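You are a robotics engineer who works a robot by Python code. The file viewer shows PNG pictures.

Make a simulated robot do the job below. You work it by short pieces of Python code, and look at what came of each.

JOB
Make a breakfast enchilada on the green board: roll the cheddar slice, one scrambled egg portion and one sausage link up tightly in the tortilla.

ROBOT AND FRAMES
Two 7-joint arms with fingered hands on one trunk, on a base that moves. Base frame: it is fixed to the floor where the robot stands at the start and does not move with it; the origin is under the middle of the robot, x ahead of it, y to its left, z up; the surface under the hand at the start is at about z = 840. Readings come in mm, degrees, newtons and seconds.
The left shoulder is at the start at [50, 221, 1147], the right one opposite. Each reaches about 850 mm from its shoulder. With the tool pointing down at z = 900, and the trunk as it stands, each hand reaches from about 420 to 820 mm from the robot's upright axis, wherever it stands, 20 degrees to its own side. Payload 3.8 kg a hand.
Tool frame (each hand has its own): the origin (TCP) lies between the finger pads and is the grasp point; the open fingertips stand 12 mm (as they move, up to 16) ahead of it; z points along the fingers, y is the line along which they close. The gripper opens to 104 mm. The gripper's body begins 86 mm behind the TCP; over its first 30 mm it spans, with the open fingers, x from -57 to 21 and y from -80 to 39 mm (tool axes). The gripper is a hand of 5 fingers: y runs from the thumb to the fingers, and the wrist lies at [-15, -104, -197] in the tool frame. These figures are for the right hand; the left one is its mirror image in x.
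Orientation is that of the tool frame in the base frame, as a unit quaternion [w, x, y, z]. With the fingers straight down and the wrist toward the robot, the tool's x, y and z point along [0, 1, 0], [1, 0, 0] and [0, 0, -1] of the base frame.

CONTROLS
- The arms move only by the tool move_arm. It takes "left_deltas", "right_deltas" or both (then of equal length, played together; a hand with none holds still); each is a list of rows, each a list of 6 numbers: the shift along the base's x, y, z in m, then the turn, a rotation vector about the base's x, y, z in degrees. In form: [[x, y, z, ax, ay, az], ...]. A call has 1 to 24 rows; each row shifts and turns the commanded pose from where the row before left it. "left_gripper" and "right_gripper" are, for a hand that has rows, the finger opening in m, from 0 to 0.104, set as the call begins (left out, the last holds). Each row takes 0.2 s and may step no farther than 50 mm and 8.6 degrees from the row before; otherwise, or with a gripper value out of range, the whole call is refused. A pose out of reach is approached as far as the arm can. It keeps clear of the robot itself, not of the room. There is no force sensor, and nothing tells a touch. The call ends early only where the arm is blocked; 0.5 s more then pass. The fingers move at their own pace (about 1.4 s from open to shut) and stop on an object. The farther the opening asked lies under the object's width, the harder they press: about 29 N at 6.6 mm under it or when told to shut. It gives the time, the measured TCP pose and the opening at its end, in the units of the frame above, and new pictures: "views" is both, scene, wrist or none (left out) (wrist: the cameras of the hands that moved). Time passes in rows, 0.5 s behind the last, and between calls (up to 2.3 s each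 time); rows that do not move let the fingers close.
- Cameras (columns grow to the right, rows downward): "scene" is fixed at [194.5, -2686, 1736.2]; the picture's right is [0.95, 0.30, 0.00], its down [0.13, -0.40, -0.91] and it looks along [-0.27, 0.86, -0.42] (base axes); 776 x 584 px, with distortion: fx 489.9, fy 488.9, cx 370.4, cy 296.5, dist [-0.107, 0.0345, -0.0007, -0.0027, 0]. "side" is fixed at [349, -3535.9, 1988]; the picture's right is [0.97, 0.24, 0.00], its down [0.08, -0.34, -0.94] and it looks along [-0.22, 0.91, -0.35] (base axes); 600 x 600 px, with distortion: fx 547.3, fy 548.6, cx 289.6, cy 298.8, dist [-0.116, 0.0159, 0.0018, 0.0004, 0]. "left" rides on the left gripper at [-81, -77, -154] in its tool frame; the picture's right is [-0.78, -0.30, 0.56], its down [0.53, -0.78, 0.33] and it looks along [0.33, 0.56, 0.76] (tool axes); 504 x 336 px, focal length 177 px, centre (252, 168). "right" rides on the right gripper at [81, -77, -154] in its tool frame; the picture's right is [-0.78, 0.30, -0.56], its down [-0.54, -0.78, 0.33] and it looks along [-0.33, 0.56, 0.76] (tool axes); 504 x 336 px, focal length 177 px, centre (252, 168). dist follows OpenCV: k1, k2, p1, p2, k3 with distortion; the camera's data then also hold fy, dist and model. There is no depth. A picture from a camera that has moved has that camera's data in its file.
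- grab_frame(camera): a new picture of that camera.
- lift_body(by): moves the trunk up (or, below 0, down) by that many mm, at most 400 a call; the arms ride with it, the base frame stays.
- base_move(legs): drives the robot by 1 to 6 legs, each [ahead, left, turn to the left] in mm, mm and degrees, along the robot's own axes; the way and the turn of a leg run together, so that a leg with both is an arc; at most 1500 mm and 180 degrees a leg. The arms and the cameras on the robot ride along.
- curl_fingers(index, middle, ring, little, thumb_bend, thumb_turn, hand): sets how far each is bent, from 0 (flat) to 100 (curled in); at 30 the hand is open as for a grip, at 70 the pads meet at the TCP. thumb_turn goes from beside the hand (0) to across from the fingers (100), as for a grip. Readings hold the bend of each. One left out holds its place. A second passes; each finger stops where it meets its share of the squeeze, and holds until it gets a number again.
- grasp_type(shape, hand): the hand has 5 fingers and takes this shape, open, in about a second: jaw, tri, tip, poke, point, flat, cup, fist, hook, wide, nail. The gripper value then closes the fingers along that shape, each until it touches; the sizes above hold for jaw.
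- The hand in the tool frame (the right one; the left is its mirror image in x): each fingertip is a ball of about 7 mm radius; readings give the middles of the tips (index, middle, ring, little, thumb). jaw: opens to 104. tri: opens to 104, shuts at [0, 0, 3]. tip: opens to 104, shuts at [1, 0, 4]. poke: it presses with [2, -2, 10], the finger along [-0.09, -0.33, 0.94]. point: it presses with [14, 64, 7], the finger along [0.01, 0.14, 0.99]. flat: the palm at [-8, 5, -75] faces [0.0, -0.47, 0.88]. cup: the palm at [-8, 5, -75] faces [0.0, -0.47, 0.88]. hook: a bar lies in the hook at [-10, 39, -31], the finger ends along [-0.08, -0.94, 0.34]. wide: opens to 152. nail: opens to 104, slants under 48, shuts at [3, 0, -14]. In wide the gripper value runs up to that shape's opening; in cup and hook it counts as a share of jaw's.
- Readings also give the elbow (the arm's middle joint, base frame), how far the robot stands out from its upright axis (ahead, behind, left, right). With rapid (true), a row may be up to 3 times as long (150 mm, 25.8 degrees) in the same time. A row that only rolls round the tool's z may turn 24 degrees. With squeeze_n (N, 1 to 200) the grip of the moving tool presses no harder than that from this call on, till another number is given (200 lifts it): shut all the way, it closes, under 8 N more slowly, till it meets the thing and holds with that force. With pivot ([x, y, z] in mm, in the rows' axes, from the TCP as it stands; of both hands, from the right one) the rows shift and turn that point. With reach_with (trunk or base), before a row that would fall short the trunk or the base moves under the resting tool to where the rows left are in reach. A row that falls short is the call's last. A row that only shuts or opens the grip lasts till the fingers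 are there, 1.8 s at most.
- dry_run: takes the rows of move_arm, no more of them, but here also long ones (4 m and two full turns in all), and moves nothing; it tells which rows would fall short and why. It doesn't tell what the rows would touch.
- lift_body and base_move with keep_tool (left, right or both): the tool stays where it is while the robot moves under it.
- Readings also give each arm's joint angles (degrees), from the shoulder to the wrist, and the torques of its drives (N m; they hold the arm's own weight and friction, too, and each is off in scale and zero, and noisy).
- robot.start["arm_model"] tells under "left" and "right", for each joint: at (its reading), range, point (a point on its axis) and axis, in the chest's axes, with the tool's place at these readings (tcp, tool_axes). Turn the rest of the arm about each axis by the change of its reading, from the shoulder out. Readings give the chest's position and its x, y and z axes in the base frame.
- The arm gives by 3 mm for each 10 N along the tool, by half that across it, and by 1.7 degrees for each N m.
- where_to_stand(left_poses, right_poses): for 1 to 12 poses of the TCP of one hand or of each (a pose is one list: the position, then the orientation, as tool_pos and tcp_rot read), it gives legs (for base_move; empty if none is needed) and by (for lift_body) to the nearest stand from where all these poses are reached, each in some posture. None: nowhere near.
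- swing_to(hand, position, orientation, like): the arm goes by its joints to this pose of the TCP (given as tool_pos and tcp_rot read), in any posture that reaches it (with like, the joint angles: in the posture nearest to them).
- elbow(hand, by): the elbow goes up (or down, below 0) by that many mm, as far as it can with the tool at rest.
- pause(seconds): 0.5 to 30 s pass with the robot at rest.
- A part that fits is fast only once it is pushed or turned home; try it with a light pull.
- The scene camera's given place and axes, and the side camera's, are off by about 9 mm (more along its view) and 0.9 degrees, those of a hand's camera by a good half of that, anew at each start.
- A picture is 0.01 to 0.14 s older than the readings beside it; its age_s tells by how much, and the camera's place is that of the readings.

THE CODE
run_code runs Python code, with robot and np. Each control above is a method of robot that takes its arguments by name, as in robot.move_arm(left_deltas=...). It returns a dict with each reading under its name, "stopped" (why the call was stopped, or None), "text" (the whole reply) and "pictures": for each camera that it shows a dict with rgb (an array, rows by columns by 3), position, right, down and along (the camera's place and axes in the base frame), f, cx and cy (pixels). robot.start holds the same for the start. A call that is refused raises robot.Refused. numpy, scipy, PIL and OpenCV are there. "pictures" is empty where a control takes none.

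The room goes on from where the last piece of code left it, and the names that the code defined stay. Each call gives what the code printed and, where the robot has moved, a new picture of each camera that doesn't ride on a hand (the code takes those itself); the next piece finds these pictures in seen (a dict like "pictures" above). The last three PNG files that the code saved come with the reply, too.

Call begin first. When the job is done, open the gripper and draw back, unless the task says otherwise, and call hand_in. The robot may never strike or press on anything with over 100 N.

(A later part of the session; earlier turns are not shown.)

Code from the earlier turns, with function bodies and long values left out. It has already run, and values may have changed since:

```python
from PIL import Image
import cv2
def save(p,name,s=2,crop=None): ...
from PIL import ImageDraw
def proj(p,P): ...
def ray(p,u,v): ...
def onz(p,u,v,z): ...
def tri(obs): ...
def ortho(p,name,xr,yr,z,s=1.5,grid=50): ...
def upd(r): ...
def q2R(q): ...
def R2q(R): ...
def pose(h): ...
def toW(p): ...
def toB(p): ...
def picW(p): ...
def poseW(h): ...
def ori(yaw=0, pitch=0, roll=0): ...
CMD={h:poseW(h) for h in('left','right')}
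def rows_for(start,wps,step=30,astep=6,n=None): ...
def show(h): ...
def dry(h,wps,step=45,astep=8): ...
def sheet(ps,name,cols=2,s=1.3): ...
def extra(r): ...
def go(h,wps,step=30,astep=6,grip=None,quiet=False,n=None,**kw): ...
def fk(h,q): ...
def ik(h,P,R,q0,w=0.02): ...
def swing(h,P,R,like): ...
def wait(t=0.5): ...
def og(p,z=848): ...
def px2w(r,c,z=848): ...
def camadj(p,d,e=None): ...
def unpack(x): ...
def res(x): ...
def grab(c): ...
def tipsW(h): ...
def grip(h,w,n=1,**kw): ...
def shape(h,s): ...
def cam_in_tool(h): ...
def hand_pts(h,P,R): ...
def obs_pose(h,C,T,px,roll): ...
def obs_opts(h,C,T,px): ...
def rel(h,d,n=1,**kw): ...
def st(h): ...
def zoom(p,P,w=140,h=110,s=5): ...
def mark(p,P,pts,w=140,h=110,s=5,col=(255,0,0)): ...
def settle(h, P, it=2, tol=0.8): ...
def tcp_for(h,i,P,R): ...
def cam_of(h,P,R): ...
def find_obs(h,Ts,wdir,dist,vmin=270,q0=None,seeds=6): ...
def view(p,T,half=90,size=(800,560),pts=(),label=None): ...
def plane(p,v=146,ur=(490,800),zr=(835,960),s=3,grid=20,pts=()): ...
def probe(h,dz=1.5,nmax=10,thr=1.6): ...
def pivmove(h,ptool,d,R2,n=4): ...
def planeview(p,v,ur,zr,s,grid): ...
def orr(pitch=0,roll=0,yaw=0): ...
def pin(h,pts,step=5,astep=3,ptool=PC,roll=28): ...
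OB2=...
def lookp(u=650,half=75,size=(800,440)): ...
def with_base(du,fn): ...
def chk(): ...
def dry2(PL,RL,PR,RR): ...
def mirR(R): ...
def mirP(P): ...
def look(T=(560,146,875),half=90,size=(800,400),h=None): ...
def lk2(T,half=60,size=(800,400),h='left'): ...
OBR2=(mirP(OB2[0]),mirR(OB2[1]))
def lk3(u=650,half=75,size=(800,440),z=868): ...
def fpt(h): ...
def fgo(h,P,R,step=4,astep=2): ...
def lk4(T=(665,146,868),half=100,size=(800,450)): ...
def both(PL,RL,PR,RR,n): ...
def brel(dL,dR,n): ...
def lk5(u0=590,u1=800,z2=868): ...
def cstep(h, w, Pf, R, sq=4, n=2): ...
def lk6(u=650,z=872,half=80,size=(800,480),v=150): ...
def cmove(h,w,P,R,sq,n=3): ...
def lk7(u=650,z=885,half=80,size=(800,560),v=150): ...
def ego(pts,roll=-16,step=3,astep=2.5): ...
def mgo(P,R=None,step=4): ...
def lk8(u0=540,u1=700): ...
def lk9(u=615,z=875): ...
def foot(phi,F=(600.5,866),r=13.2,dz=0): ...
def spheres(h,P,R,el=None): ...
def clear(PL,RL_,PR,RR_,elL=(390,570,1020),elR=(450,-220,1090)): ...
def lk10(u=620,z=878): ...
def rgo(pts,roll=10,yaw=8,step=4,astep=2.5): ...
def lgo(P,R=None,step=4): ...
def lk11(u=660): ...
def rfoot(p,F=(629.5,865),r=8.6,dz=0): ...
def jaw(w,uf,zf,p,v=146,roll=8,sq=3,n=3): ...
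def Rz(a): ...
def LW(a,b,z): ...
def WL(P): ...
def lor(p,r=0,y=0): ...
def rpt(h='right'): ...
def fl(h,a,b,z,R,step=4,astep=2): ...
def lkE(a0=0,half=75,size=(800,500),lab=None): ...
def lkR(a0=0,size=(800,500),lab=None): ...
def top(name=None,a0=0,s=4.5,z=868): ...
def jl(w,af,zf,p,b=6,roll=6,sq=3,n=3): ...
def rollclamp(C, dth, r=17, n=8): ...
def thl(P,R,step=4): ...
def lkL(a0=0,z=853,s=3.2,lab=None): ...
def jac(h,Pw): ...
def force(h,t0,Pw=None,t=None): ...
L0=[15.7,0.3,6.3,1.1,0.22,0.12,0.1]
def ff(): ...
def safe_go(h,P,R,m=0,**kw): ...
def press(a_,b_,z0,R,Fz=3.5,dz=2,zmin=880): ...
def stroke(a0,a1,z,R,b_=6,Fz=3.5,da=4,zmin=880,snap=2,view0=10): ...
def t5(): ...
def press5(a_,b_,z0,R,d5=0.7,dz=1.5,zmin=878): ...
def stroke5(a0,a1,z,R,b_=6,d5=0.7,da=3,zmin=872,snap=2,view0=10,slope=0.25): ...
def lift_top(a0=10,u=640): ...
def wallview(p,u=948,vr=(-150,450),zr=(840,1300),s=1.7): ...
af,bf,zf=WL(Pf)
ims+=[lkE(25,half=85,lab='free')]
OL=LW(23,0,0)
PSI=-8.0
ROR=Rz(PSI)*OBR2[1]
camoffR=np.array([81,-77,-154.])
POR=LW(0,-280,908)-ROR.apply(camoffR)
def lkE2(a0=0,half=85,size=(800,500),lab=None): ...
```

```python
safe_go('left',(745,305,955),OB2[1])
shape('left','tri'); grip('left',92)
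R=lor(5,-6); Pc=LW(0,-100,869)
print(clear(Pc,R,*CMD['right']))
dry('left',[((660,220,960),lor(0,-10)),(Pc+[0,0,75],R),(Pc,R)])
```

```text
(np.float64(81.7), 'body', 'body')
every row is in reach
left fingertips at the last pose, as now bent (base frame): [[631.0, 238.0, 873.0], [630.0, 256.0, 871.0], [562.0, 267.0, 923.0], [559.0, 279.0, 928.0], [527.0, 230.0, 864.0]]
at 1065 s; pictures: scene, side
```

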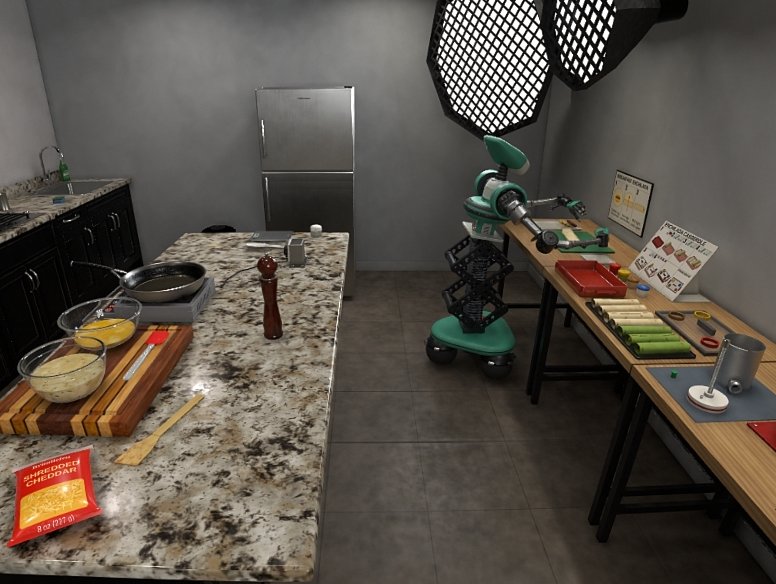

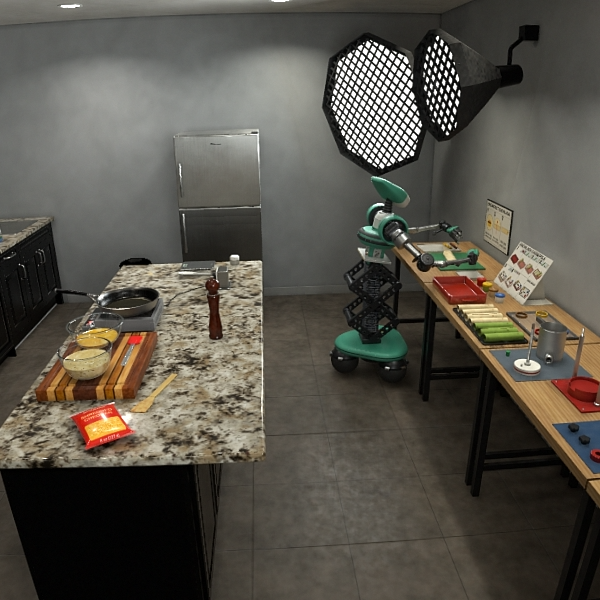

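```python
safe_go('left',(660,220,960),lor(0,-10))
safe_go('left',Pc+[0,0,75],R)
safe_go('left',Pc+[0,0,1],R,step=12); rpt('left')
ims=[lkE2(0,half=75,size=(800,560),lab='open')]
for w in (55,40):
    grip('left',w,n=5,squeeze_n=3); rpt('left')
    ims.append(lkE2(0,half=75,size=(800,560),lab=w))
upd(robot.pause(seconds=3))
grip('left',85,n=5)
ims.append(lkE2(0,half=75,size=(800,560),lab='released'))
sheet(ims,'a.png',cols=2,s=0.9)
```

```text
left tips L [[56.3, -108.8, 872.9], [56.4, -90.5, 871.7], [-8.2, -68.1, 923.1], [-50.5, -99.3, 863.7]] w 90.3 tq [12.36, -1.64, 6.35, 2.31, -0.66, 0.4, 0.12]
left tips L [[34.6, -108.4, 870.7], [34.6, -90.6, 869.5], [-9.1, -67.9, 926.1], [-29.4, -99.0, 866.3]] w 48.5 tq [12.76, -1.78, 6.63, 2.71, -0.6, 0.36, 0.09]
left tips L [[26.4, -107.8, 870.7], [28.9, -90.6, 870.1], [-9.1, -67.8, 926.1], [-22.1, -100.5, 866.6]] w 35.8 tq [12.59, -1.84, 6.12, 2.16, -0.6, 0.39, 0.05]
at 1080 s; pictures: scene, side, a.png
```

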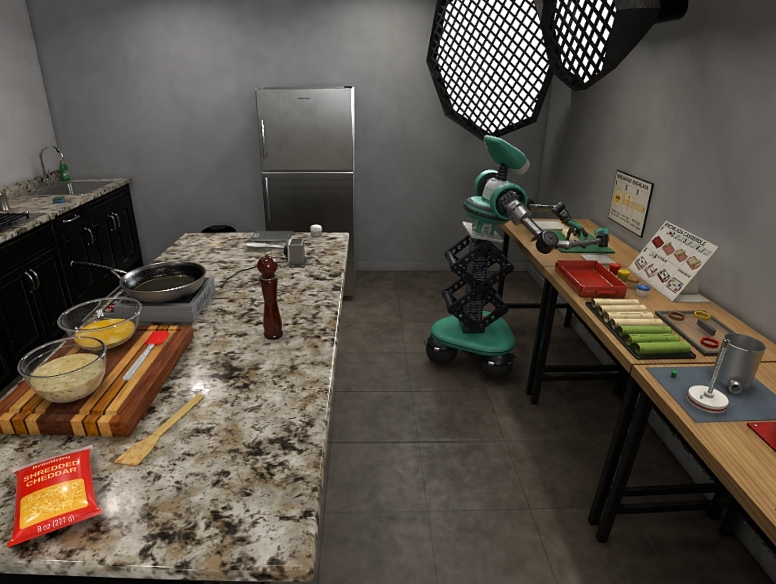

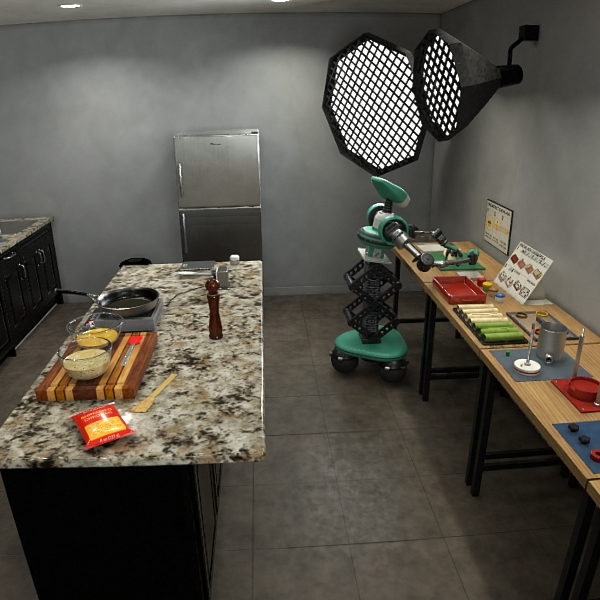

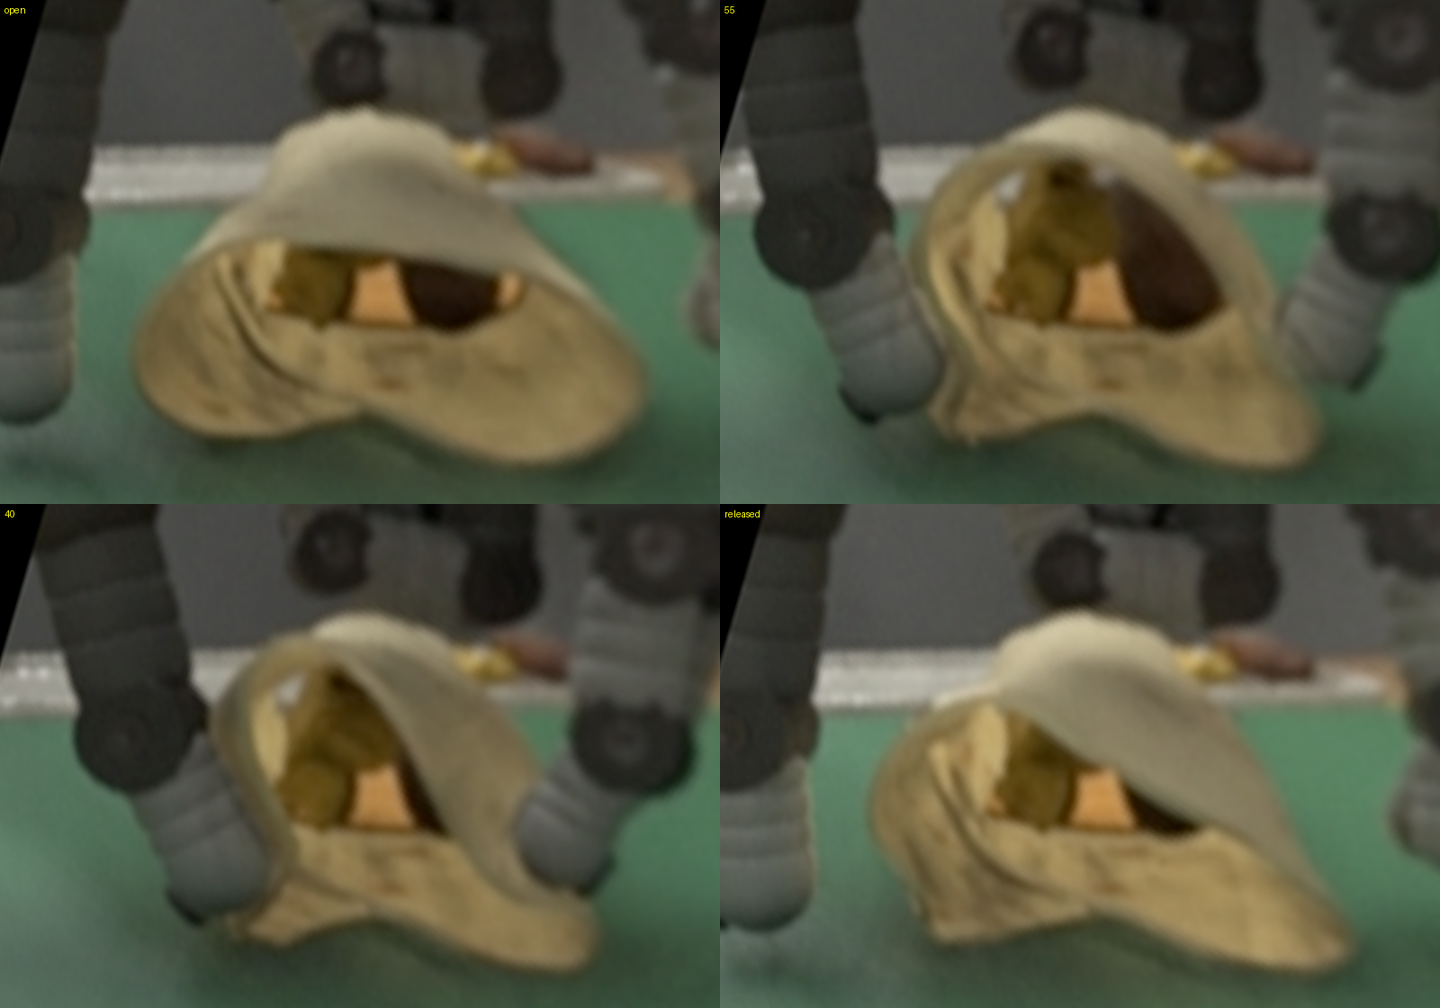

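```python
R=lor(-3,-4); Pc=LW(-1,-103,862)
safe_go('left',Pc,R,step=4); rpt('left')
ims=[lkE2(0,half=75,size=(800,560),lab='open')]
for w in (56,42):
    grip('left',w,n=5,squeeze_n=3); rpt('left')
    ims.append(lkE2(0,half=75,size=(800,560),lab=w))
upd(robot.pause(seconds=3))
grip('left',85,n=5)
ims.append(lkE2(0,half=75,size=(800,560),lab='released'))
sheet(ims,'a.png',cols=2,s=0.9)
```

```text
left tips L [[53.1, -110.8, 861.3], [51.5, -93.2, 859.5], [-1.2, -72.1, 921.8], [-48.0, -102.2, 866.9]] w 85.7 tq [12.05, -2.26, 5.36, 1.54, -0.03, 0.14, 0.01]
left tips L [[32.2, -112.2, 861.1], [34.2, -93.6, 861.0], [-1.4, -72.4, 923.9], [-31.1, -102.1, 865.4]] w 48.6 tq [11.55, -1.94, 5.32, 1.87, 0.01, 0.09, 0.07]
left tips L [[23.2, -109.1, 862.0], [26.1, -92.5, 859.9], [-2.9, -72.5, 921.4], [-25.5, -101.9, 864.7]] w 35.6 tq [12.32, -2.22, 5.8, 2.33, -0.27, 0.28, 0.16]
at 1091 s; pictures: scene, side, a.png
```

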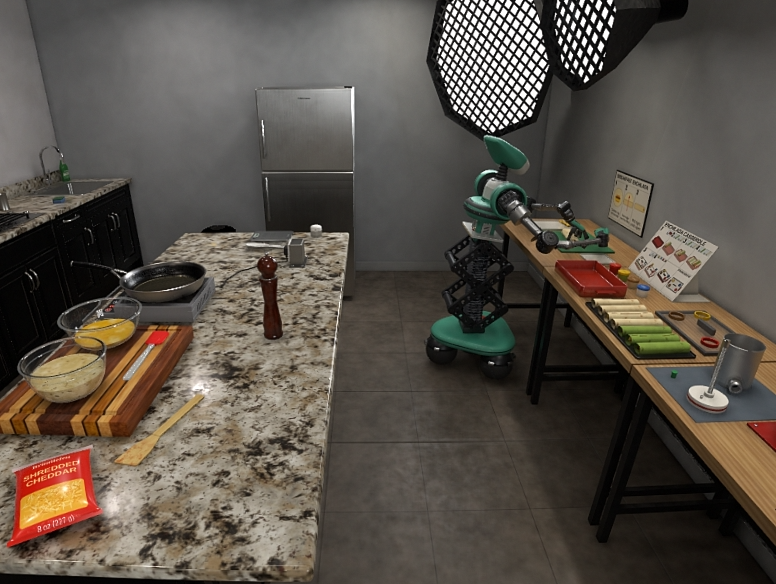

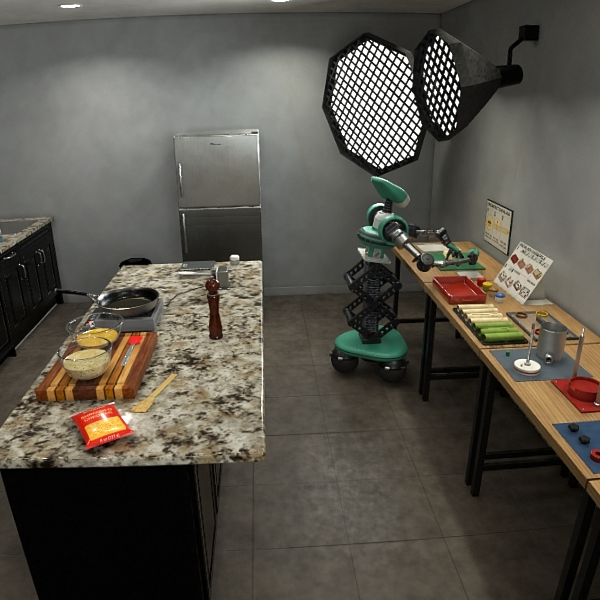

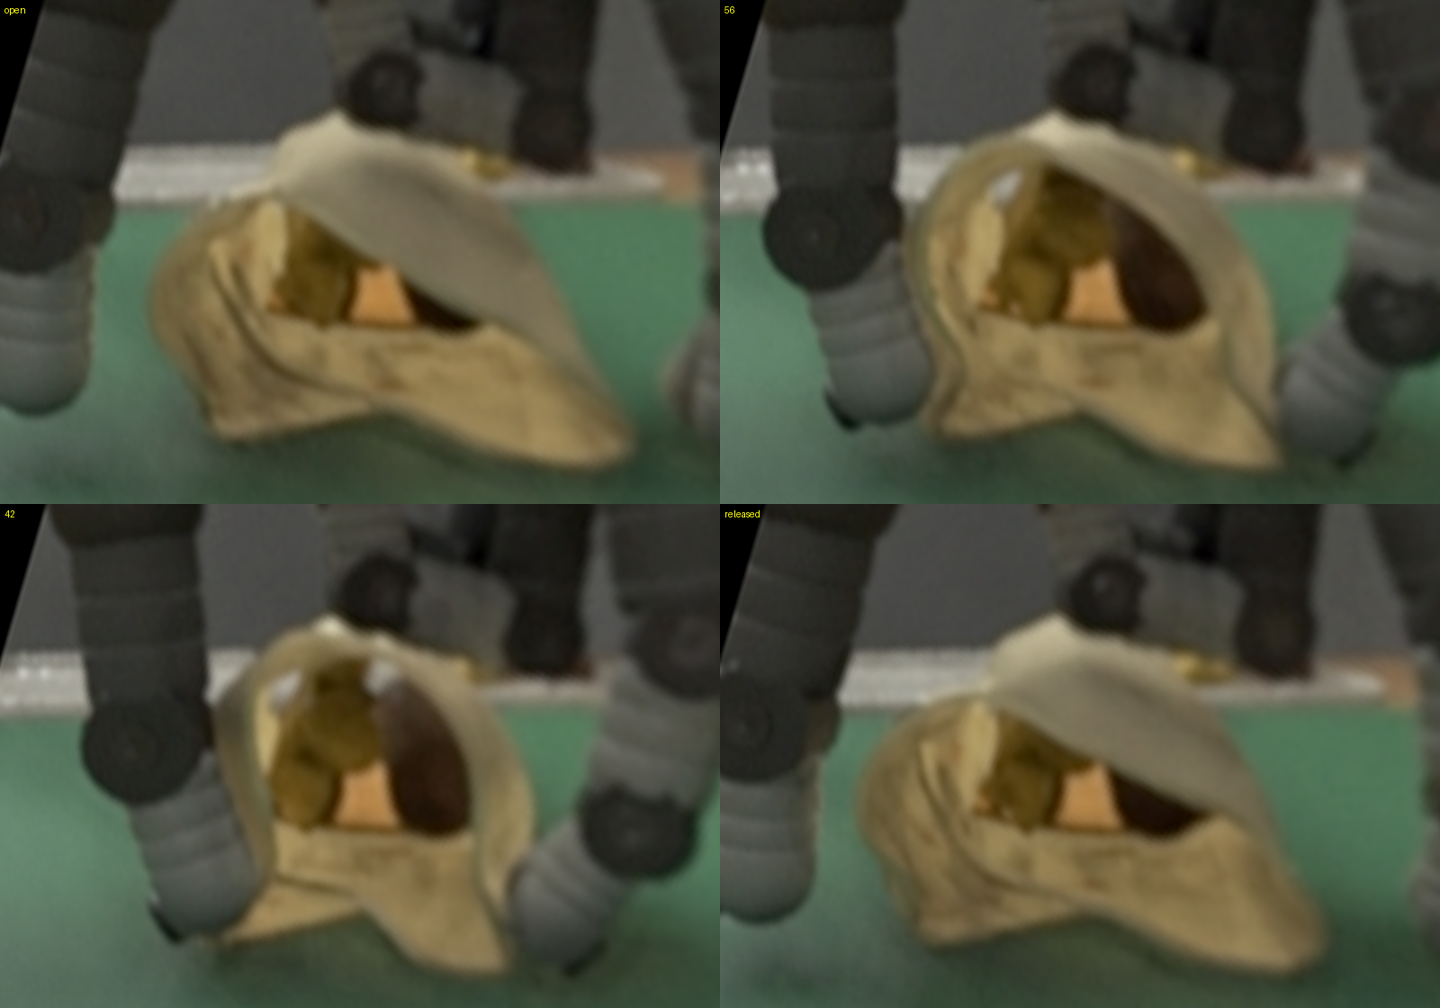

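```python
R=lor(-17,-4); Pc=LW(-1,-108,877)
grip('left',76,n=3)
safe_go('left',Pc,R,step=4); rpt('left')
ims=[lkE2(0,half=75,size=(800,560),lab='open')]
for w,z in ((54,872),(38,870)):
    cmove('left',w,LW(-1,-108,z),R,3,n=5)
    ims.append(lkE2(0,half=75,size=(800,560),lab=w))
upd(robot.pause(seconds=8))
cmove('left',78,LW(-1,-108,879),R,3,n=6)
ims.append(lkE2(0,half=75,size=(800,560),lab='released'))
sheet(ims,'a.png',cols=2,s=0.9)
```

```text
left tips L [[43.4, -114.0, 861.6], [42.8, -96.1, 860.8], [9.9, -77.1, 933.1], [-44.1, -106.1, 888.4]] w 78.9 tq [14.75, -2.83, 6.13, 2.29, -0.06, 0.28, 0.03]
left tips [[644.5, 33.5, 862.7], [645.4, 51.6, 861.3], [587.4, 51.5, 881.0]] w 46.8 tq [14.32, -2.06, 5.56, 2.26, -0.13, 0.25, 0.09]
left tips [[639.5, 38.4, 861.0], [640.7, 54.4, 860.8], [597.2, 53.3, 875.9]] w 30.0 tq [14.13, -2.26, 6.0, 2.53, -0.07, 0.21, 0.07]
left tips [[662.2, 34.2, 863.3], [665.0, 50.2, 861.7], [576.1, 54.1, 891.2]] w 77.8 tq [14.79, -2.54, 6.22, 2.23, -0.15, 0.29, 0.07]
at 1107 s; pictures: scene, side, a.png
```

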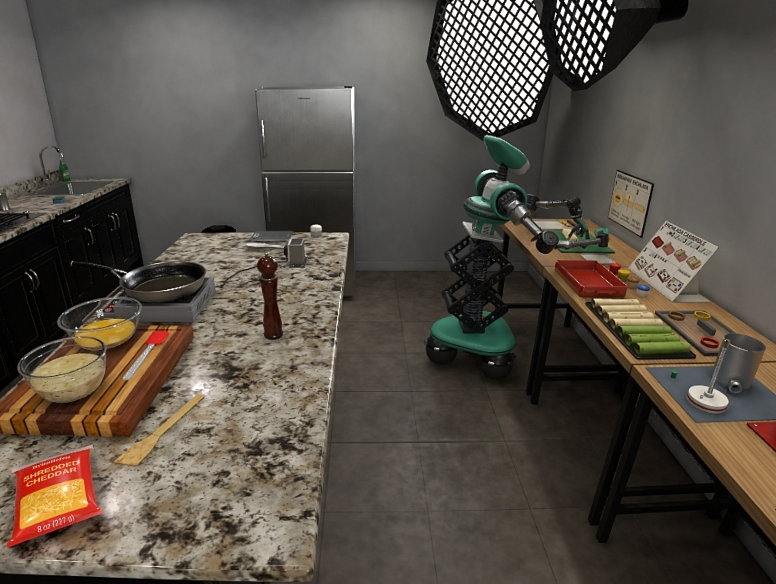

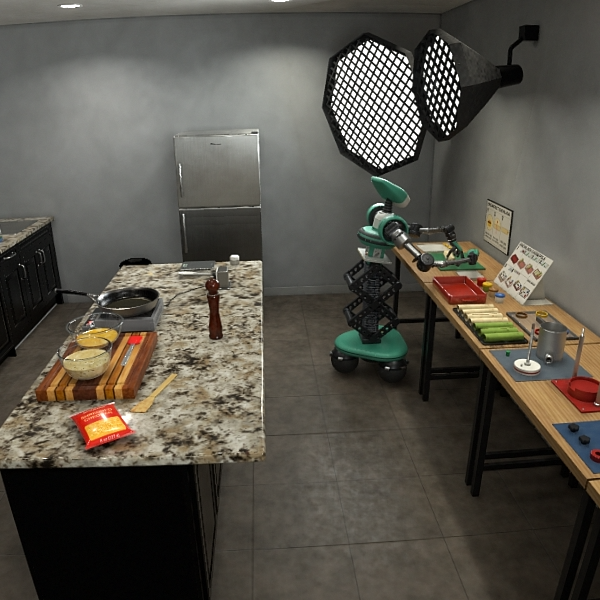

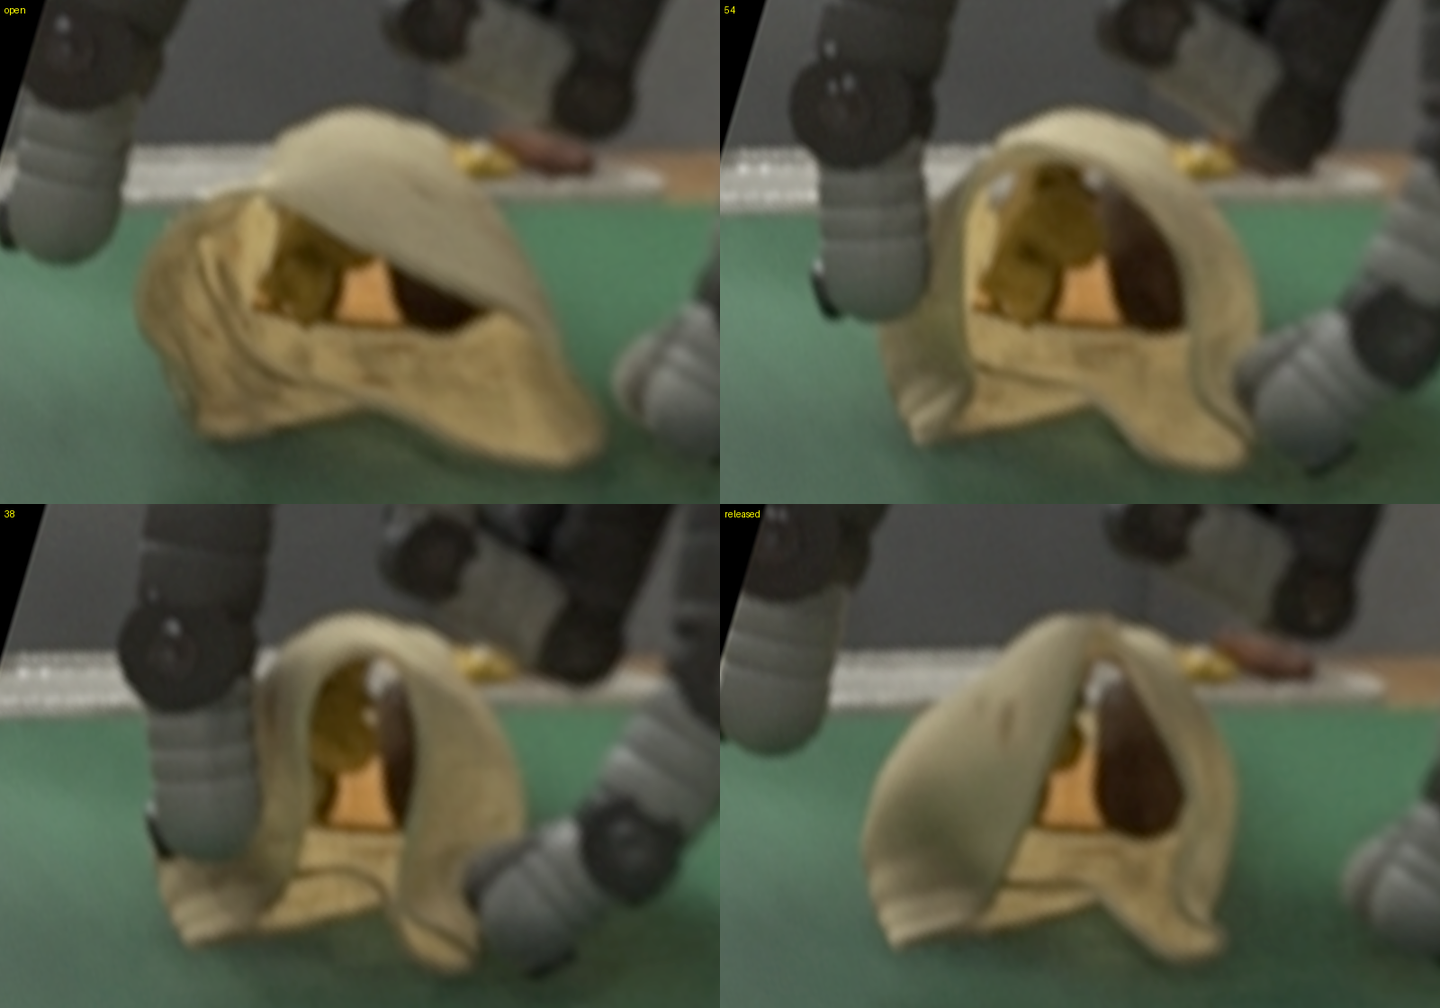

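```python
rel('left',(0,0,60),n=4)
safe_go('left',(655,245,965),orr(-30,-8))
def topc(cam,name=None,a0=0,s=4.5,z=868):
    b=grab(cam)
    A=np.arange(a0+60,a0-60,-1/s);B=np.arange(160,-160,-1/s)
    X,Y=np.meshgrid(A,B,indexing='ij'); P=OL+Rz(PSI).apply(np.stack([X,Y,np.full_like(X,z)],-1).reshape(-1,3))
    uv=proj(b,P.reshape(X.shape+(3,))).astype(np.float32)
    im=cv2.remap(np.asarray(b['rgb']).astype(np.uint8),uv[...,0],uv[...,1],cv2.INTER_CUBIC)
    m=(im[...,0].astype(int)>im[...,1].astype(int)*0.98)&(im[...,0]>70)
    out=[]
    for bb in range(130,-121,-25):
        col=np.where(m[:,int((160-bb)*s)])[0]
        if len(col): out.append((bb,round(A[col.max()],1),round(A[col.min()],1),round((col.max()-col.min())/s,1)))
    print([tuple(float(x) for x in o) for o in out])
    I=Image.fromarray(im); D=ImageDraw.Draw(I,'RGBA')
    for x in range(int(np.ceil((a0-60)/10)*10),int(a0+60),10):
        D.line([(0,(a0+60-x)*s),(I.width,(a0+60-x)*s)],fill=(0,255,255,60)); D.text((2,(a0+60-x)*s),str(x),fill=(255,255,255,255))
    for y in range(-160,161,20):
        D.line([((160-y)*s,0),((160-y)*s,I.height)],fill=(0,255,255,60)); D.text(((160-y)*s+2,2),str(y),fill=(255,255,255,255))
    print('cam L',np.round(WL(b['position'])))
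    if name: I.save(name)
    return I
topc('left','a.png')
lkE2(0,half=75,size=(800,560)).save('b.png')
```

```text
[(130.0, -28.2, 46.2, 74.4), (105.0, -30.0, 54.2, 84.2), (80.0, -31.6, 27.8, 59.3), (55.0, -32.9, 27.8, 60.7), (30.0, -34.2, 30.0, 64.2), (5.0, -36.7, 27.1, 63.8), (-20.0, -40.2, 25.3, 65.6), (-45.0, -40.4, 23.6, 64.0), (-70.0, -40.2, 18.7, 58.9), (-95.0, -31.1, 14.0, 45.1), (-120.0, -18.0, 8.7, 26.7)]
cam L [  29.   44. 1142.]
at 1110 s; pictures: scene, side, a.png, b.png
```

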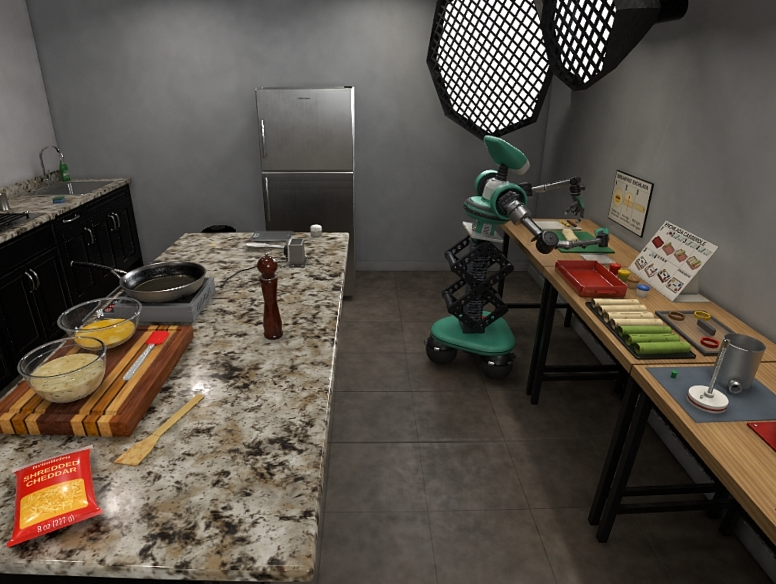

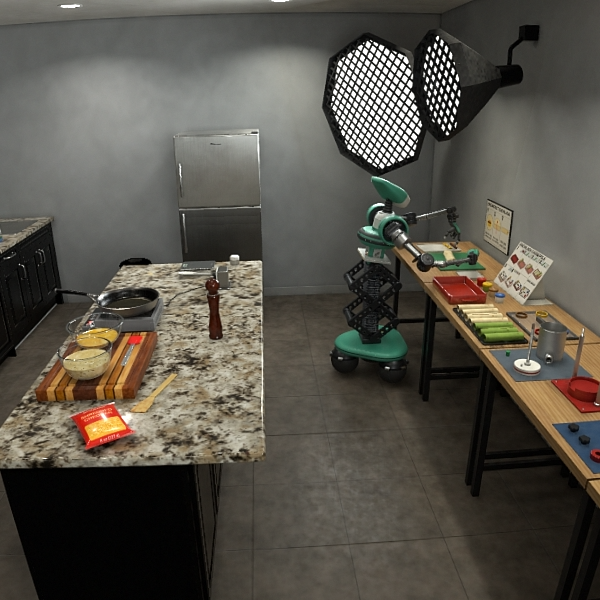

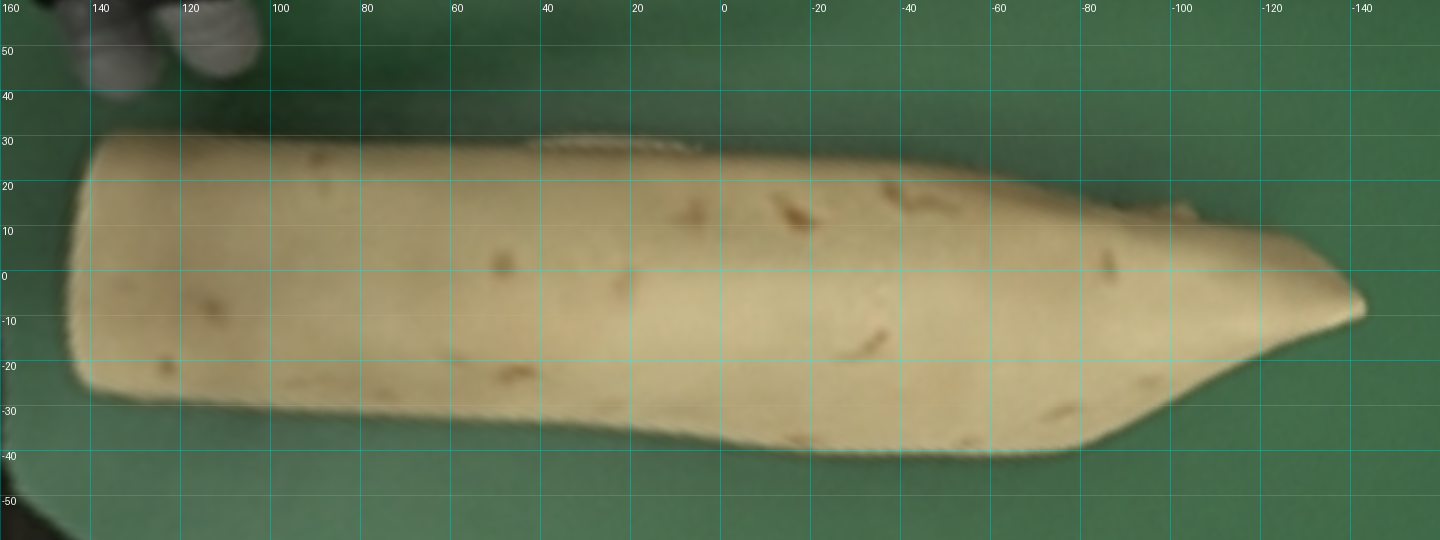

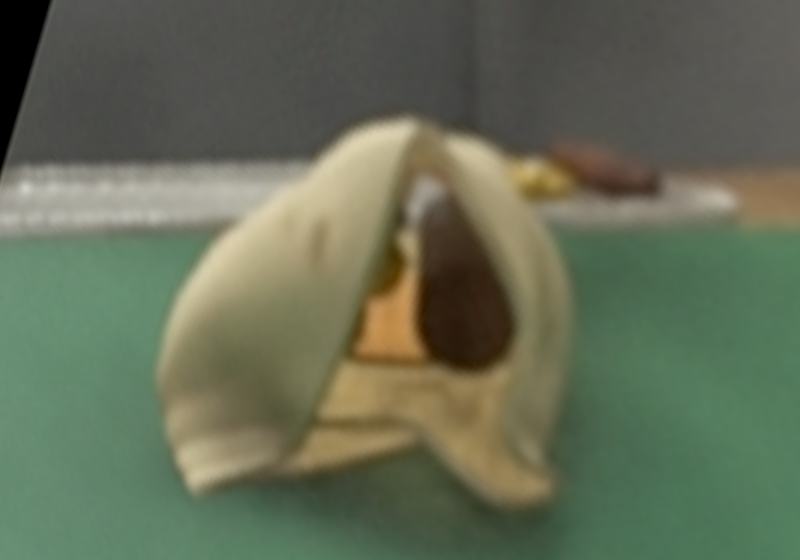

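```python
safe_go('left',(720,290,965),orr(-42,-25))
safe_go('right',POR+[0,0,65],ROR,step=15)
shape('right','jaw'); grip('right',60)
safe_go('right',(648,55,965),orr(-30,8))
topc('right','a.png',z=870)
```

```text
[(130.0, -26.0, 31.3, 57.3), (105.0, -28.2, 30.9, 59.1), (80.0, -29.8, 29.3, 59.1), (55.0, -30.7, 29.3, 60.0), (30.0, -31.8, 31.1, 62.9), (5.0, -34.0, 29.8, 63.8), (-20.0, -38.2, 27.1, 65.3), (-45.0, -38.0, 26.0, 64.0), (-70.0, -37.8, 21.1, 58.9), (-95.0, -27.1, 60.0, 87.1), (-120.0, -12.2, 58.2, 70.4)]
cam L [  34.  -29. 1154.]
at 1120 s; pictures: scene, side, a.png
```

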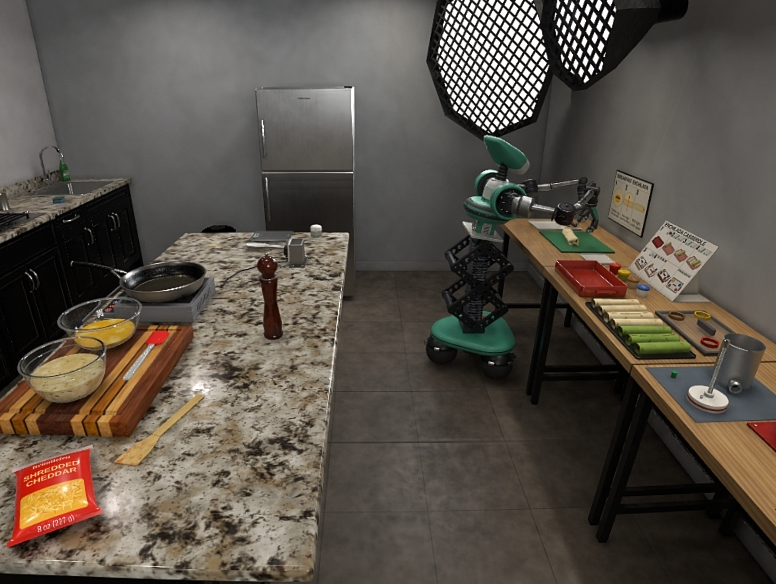

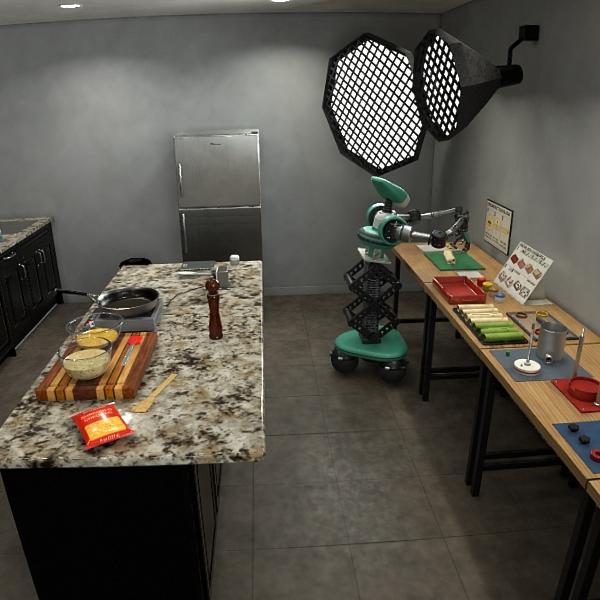

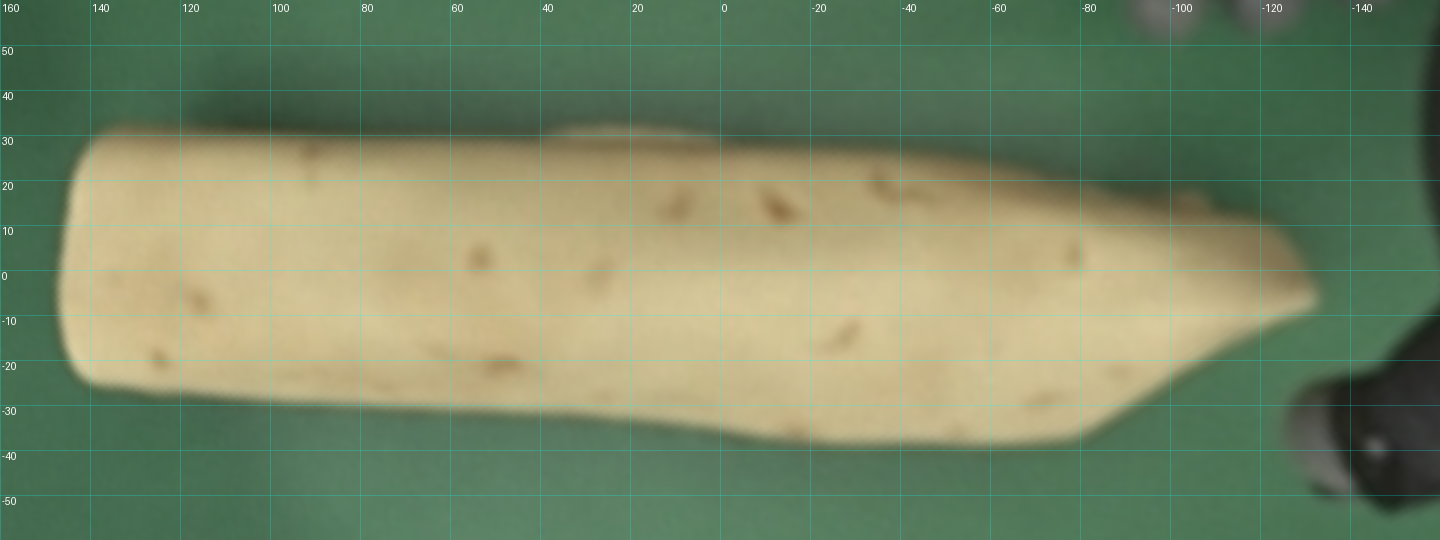

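```python
grip('right',66)
BB=-28
R=lor(-17,10)
safe_go('right',LW(40,BB,925)-R.apply(fpt('right')),R)
fl('right',39,BB,885,R,step=10)
fl('right',37,BB,869,R,step=4)
def lkL2(a0=0,z=856,s=3.2):
    p=grab('left')
    A=np.arange(a0+65,a0-60,-1/s);B=np.arange(125,-125,-1/s)
    X,Y=np.meshgrid(A,B,indexing='ij'); P=OL+Rz(PSI).apply(np.stack([X,Y,np.full_like(X,z)],-1).reshape(-1,3))
    uv=proj(p,P.reshape(X.shape+(3,))).astype(np.float32)
    I=Image.fromarray(cv2.remap(np.asarray(p['rgb']).astype(np.uint8),uv[...,0],uv[...,1],cv2.INTER_CUBIC)); D=ImageDraw.Draw(I,'RGBA')
    for x in range(int(np.ceil((a0-60)/10)*10),int(a0+65),10):
        D.line([(0,(a0+65-x)*s),(I.width,(a0+65-x)*s)],fill=(0,255,255,60)); D.text((2,(a0+65-x)*s),str(x),fill=(255,255,255,255))
    for y in range(-120,121,20):
        D.line([((125-y)*s,0),((125-y)*s,I.height)],fill=(0,255,255,60)); D.text(((125-y)*s+2,2),str(y),fill=(255,255,255,255))
    return I
def lkR2(a0=0):
    b=grab('right'); return view(b,LW(a0,-5,870),110,(800,400))
ims=[lkL2(z=853),lkR2()]
jl(52,34,868,-16,b=BB,roll=10,sq=3,n=5)
jl(38,31,868,-15,b=BB,roll=10,sq=4,n=6)
ims+=[lkL2(z=853),lkR2()]
sheet(ims,'a.png',cols=2,s=1)
```

```text
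right tips L [[38.6, -19.5, 889.0], [38.6, -35.8, 885.4], [40.2, -52.4, 886.6], [-38.0, -25.0, 911.9]] w 66.1 tq [14.93, -0.39, 8.92, 0.17, -0.6, 0.2, -0.14]
right tips L [[38.8, -19.1, 870.8], [38.8, -35.3, 867.2], [40.4, -52.0, 868.4], [-37.9, -24.5, 893.7]] w 66.1 tq [14.73, -0.17, 8.98, 0.17, -0.58, 0.24, -0.18]
right tips L [[34.5, -19.0, 871.1], [33.7, -34.9, 867.7], [33.4, -52.2, 867.8], [-28.5, -24.4, 888.6]] w 50.6 tq [14.57, -0.38, 8.85, 0.17, -0.49, 0.23, -0.22]
right tips L [[31.7, -17.7, 869.9], [30.5, -35.3, 867.7], [28.2, -51.6, 869.2], [-24.2, -24.9, 885.8]] w 43.2 tq [14.09, 0.67, 8.09, 0.03, -0.7, 0.21, -0.14]
at 1127 s; pictures: scene, side, a.png
```

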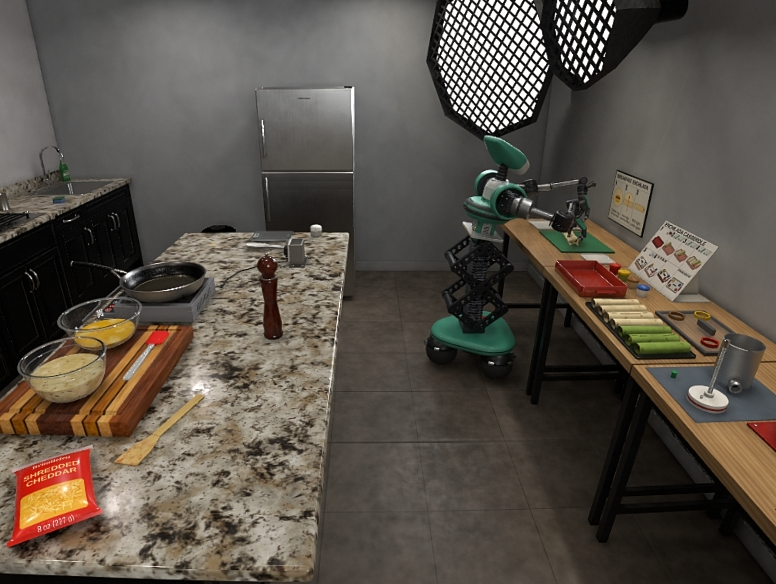

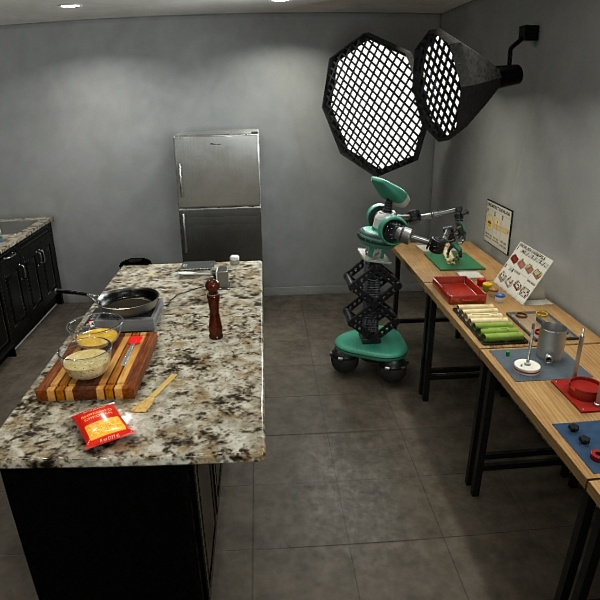

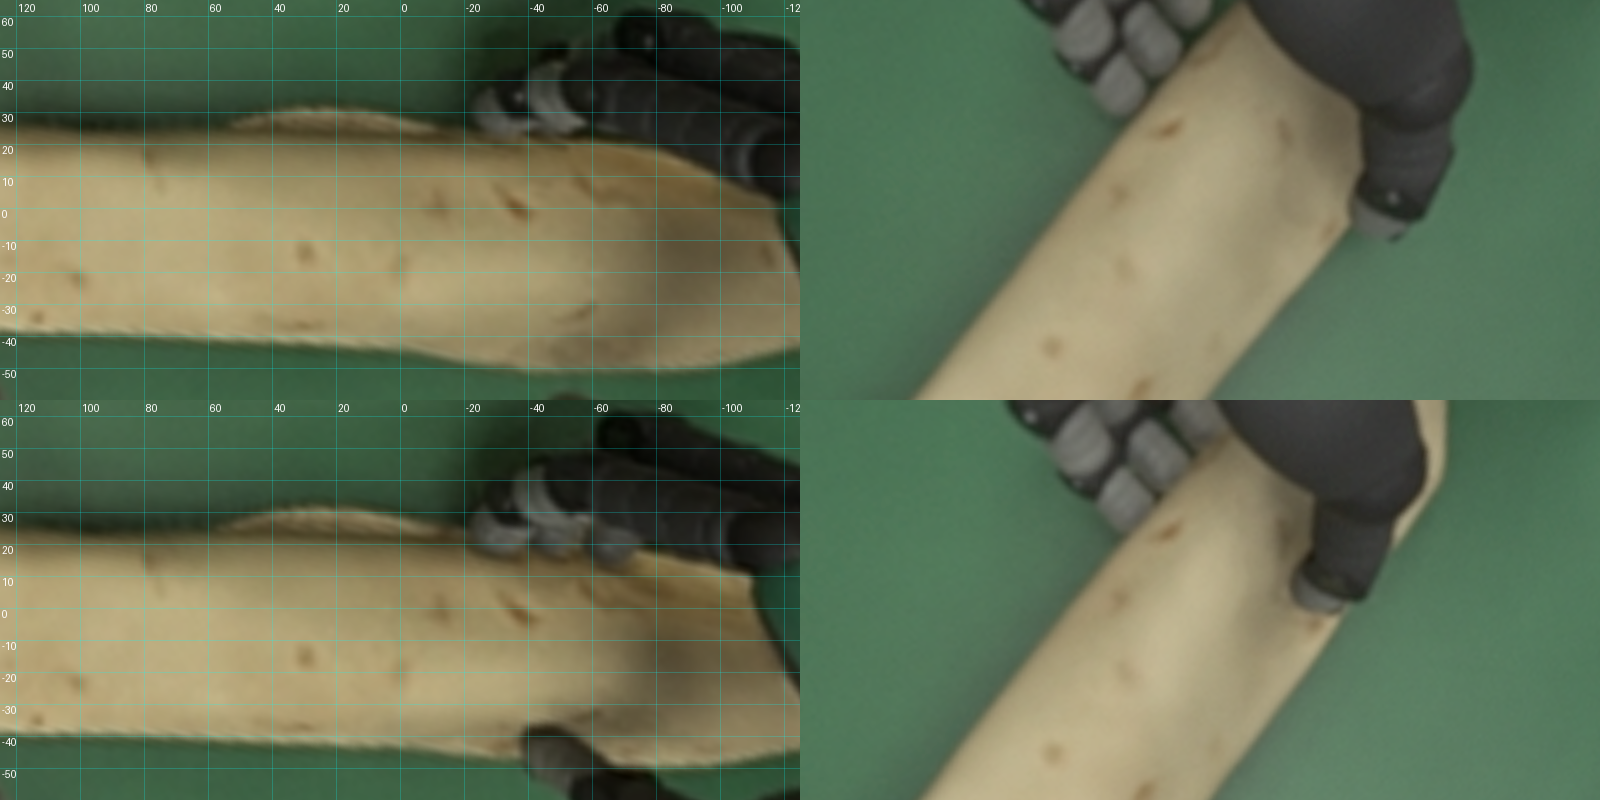

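```python
R0t=[14.6,-0.3,8.9,0.17,-0.55,0.23,-0.18]
def ff(): print('   F left',force('left',L0),'F right',force('right',R0t,Pw=poseW('right')[0]))
ims=[]
C=(-21,862)
for k in range(2):
    C=rollclamp(C,-14,r=12,n=6); print('F',force('right',R0t,Pw=poseW('right')[0]))
    ims+=[lkL2(z=853),lkR2(-10)]
sheet(ims,'a.png',cols=2,s=1)
```

```text
right tips L [[26.2, -17.8, 881.8], [26.7, -34.9, 878.3], [23.1, -52.0, 878.4], [-27.3, -23.6, 883.0]] w 39.0 tq [13.91, 0.03, 8.89, -0.05, -0.72, -0.04, -0.25]
F [ 0.2 -1.2 -0.3]
right tips L [[14.2, -17.4, 892.9], [13.9, -33.9, 890.6], [9.5, -51.0, 890.2], [-31.6, -22.7, 882.6]] w 31.1 tq [12.67, -0.26, 8.39, 0.69, -1.15, 0.11, -0.11]
F [ 1.6  0.2 -0.6]
at 1131 s; pictures: scene, side, a.png
```

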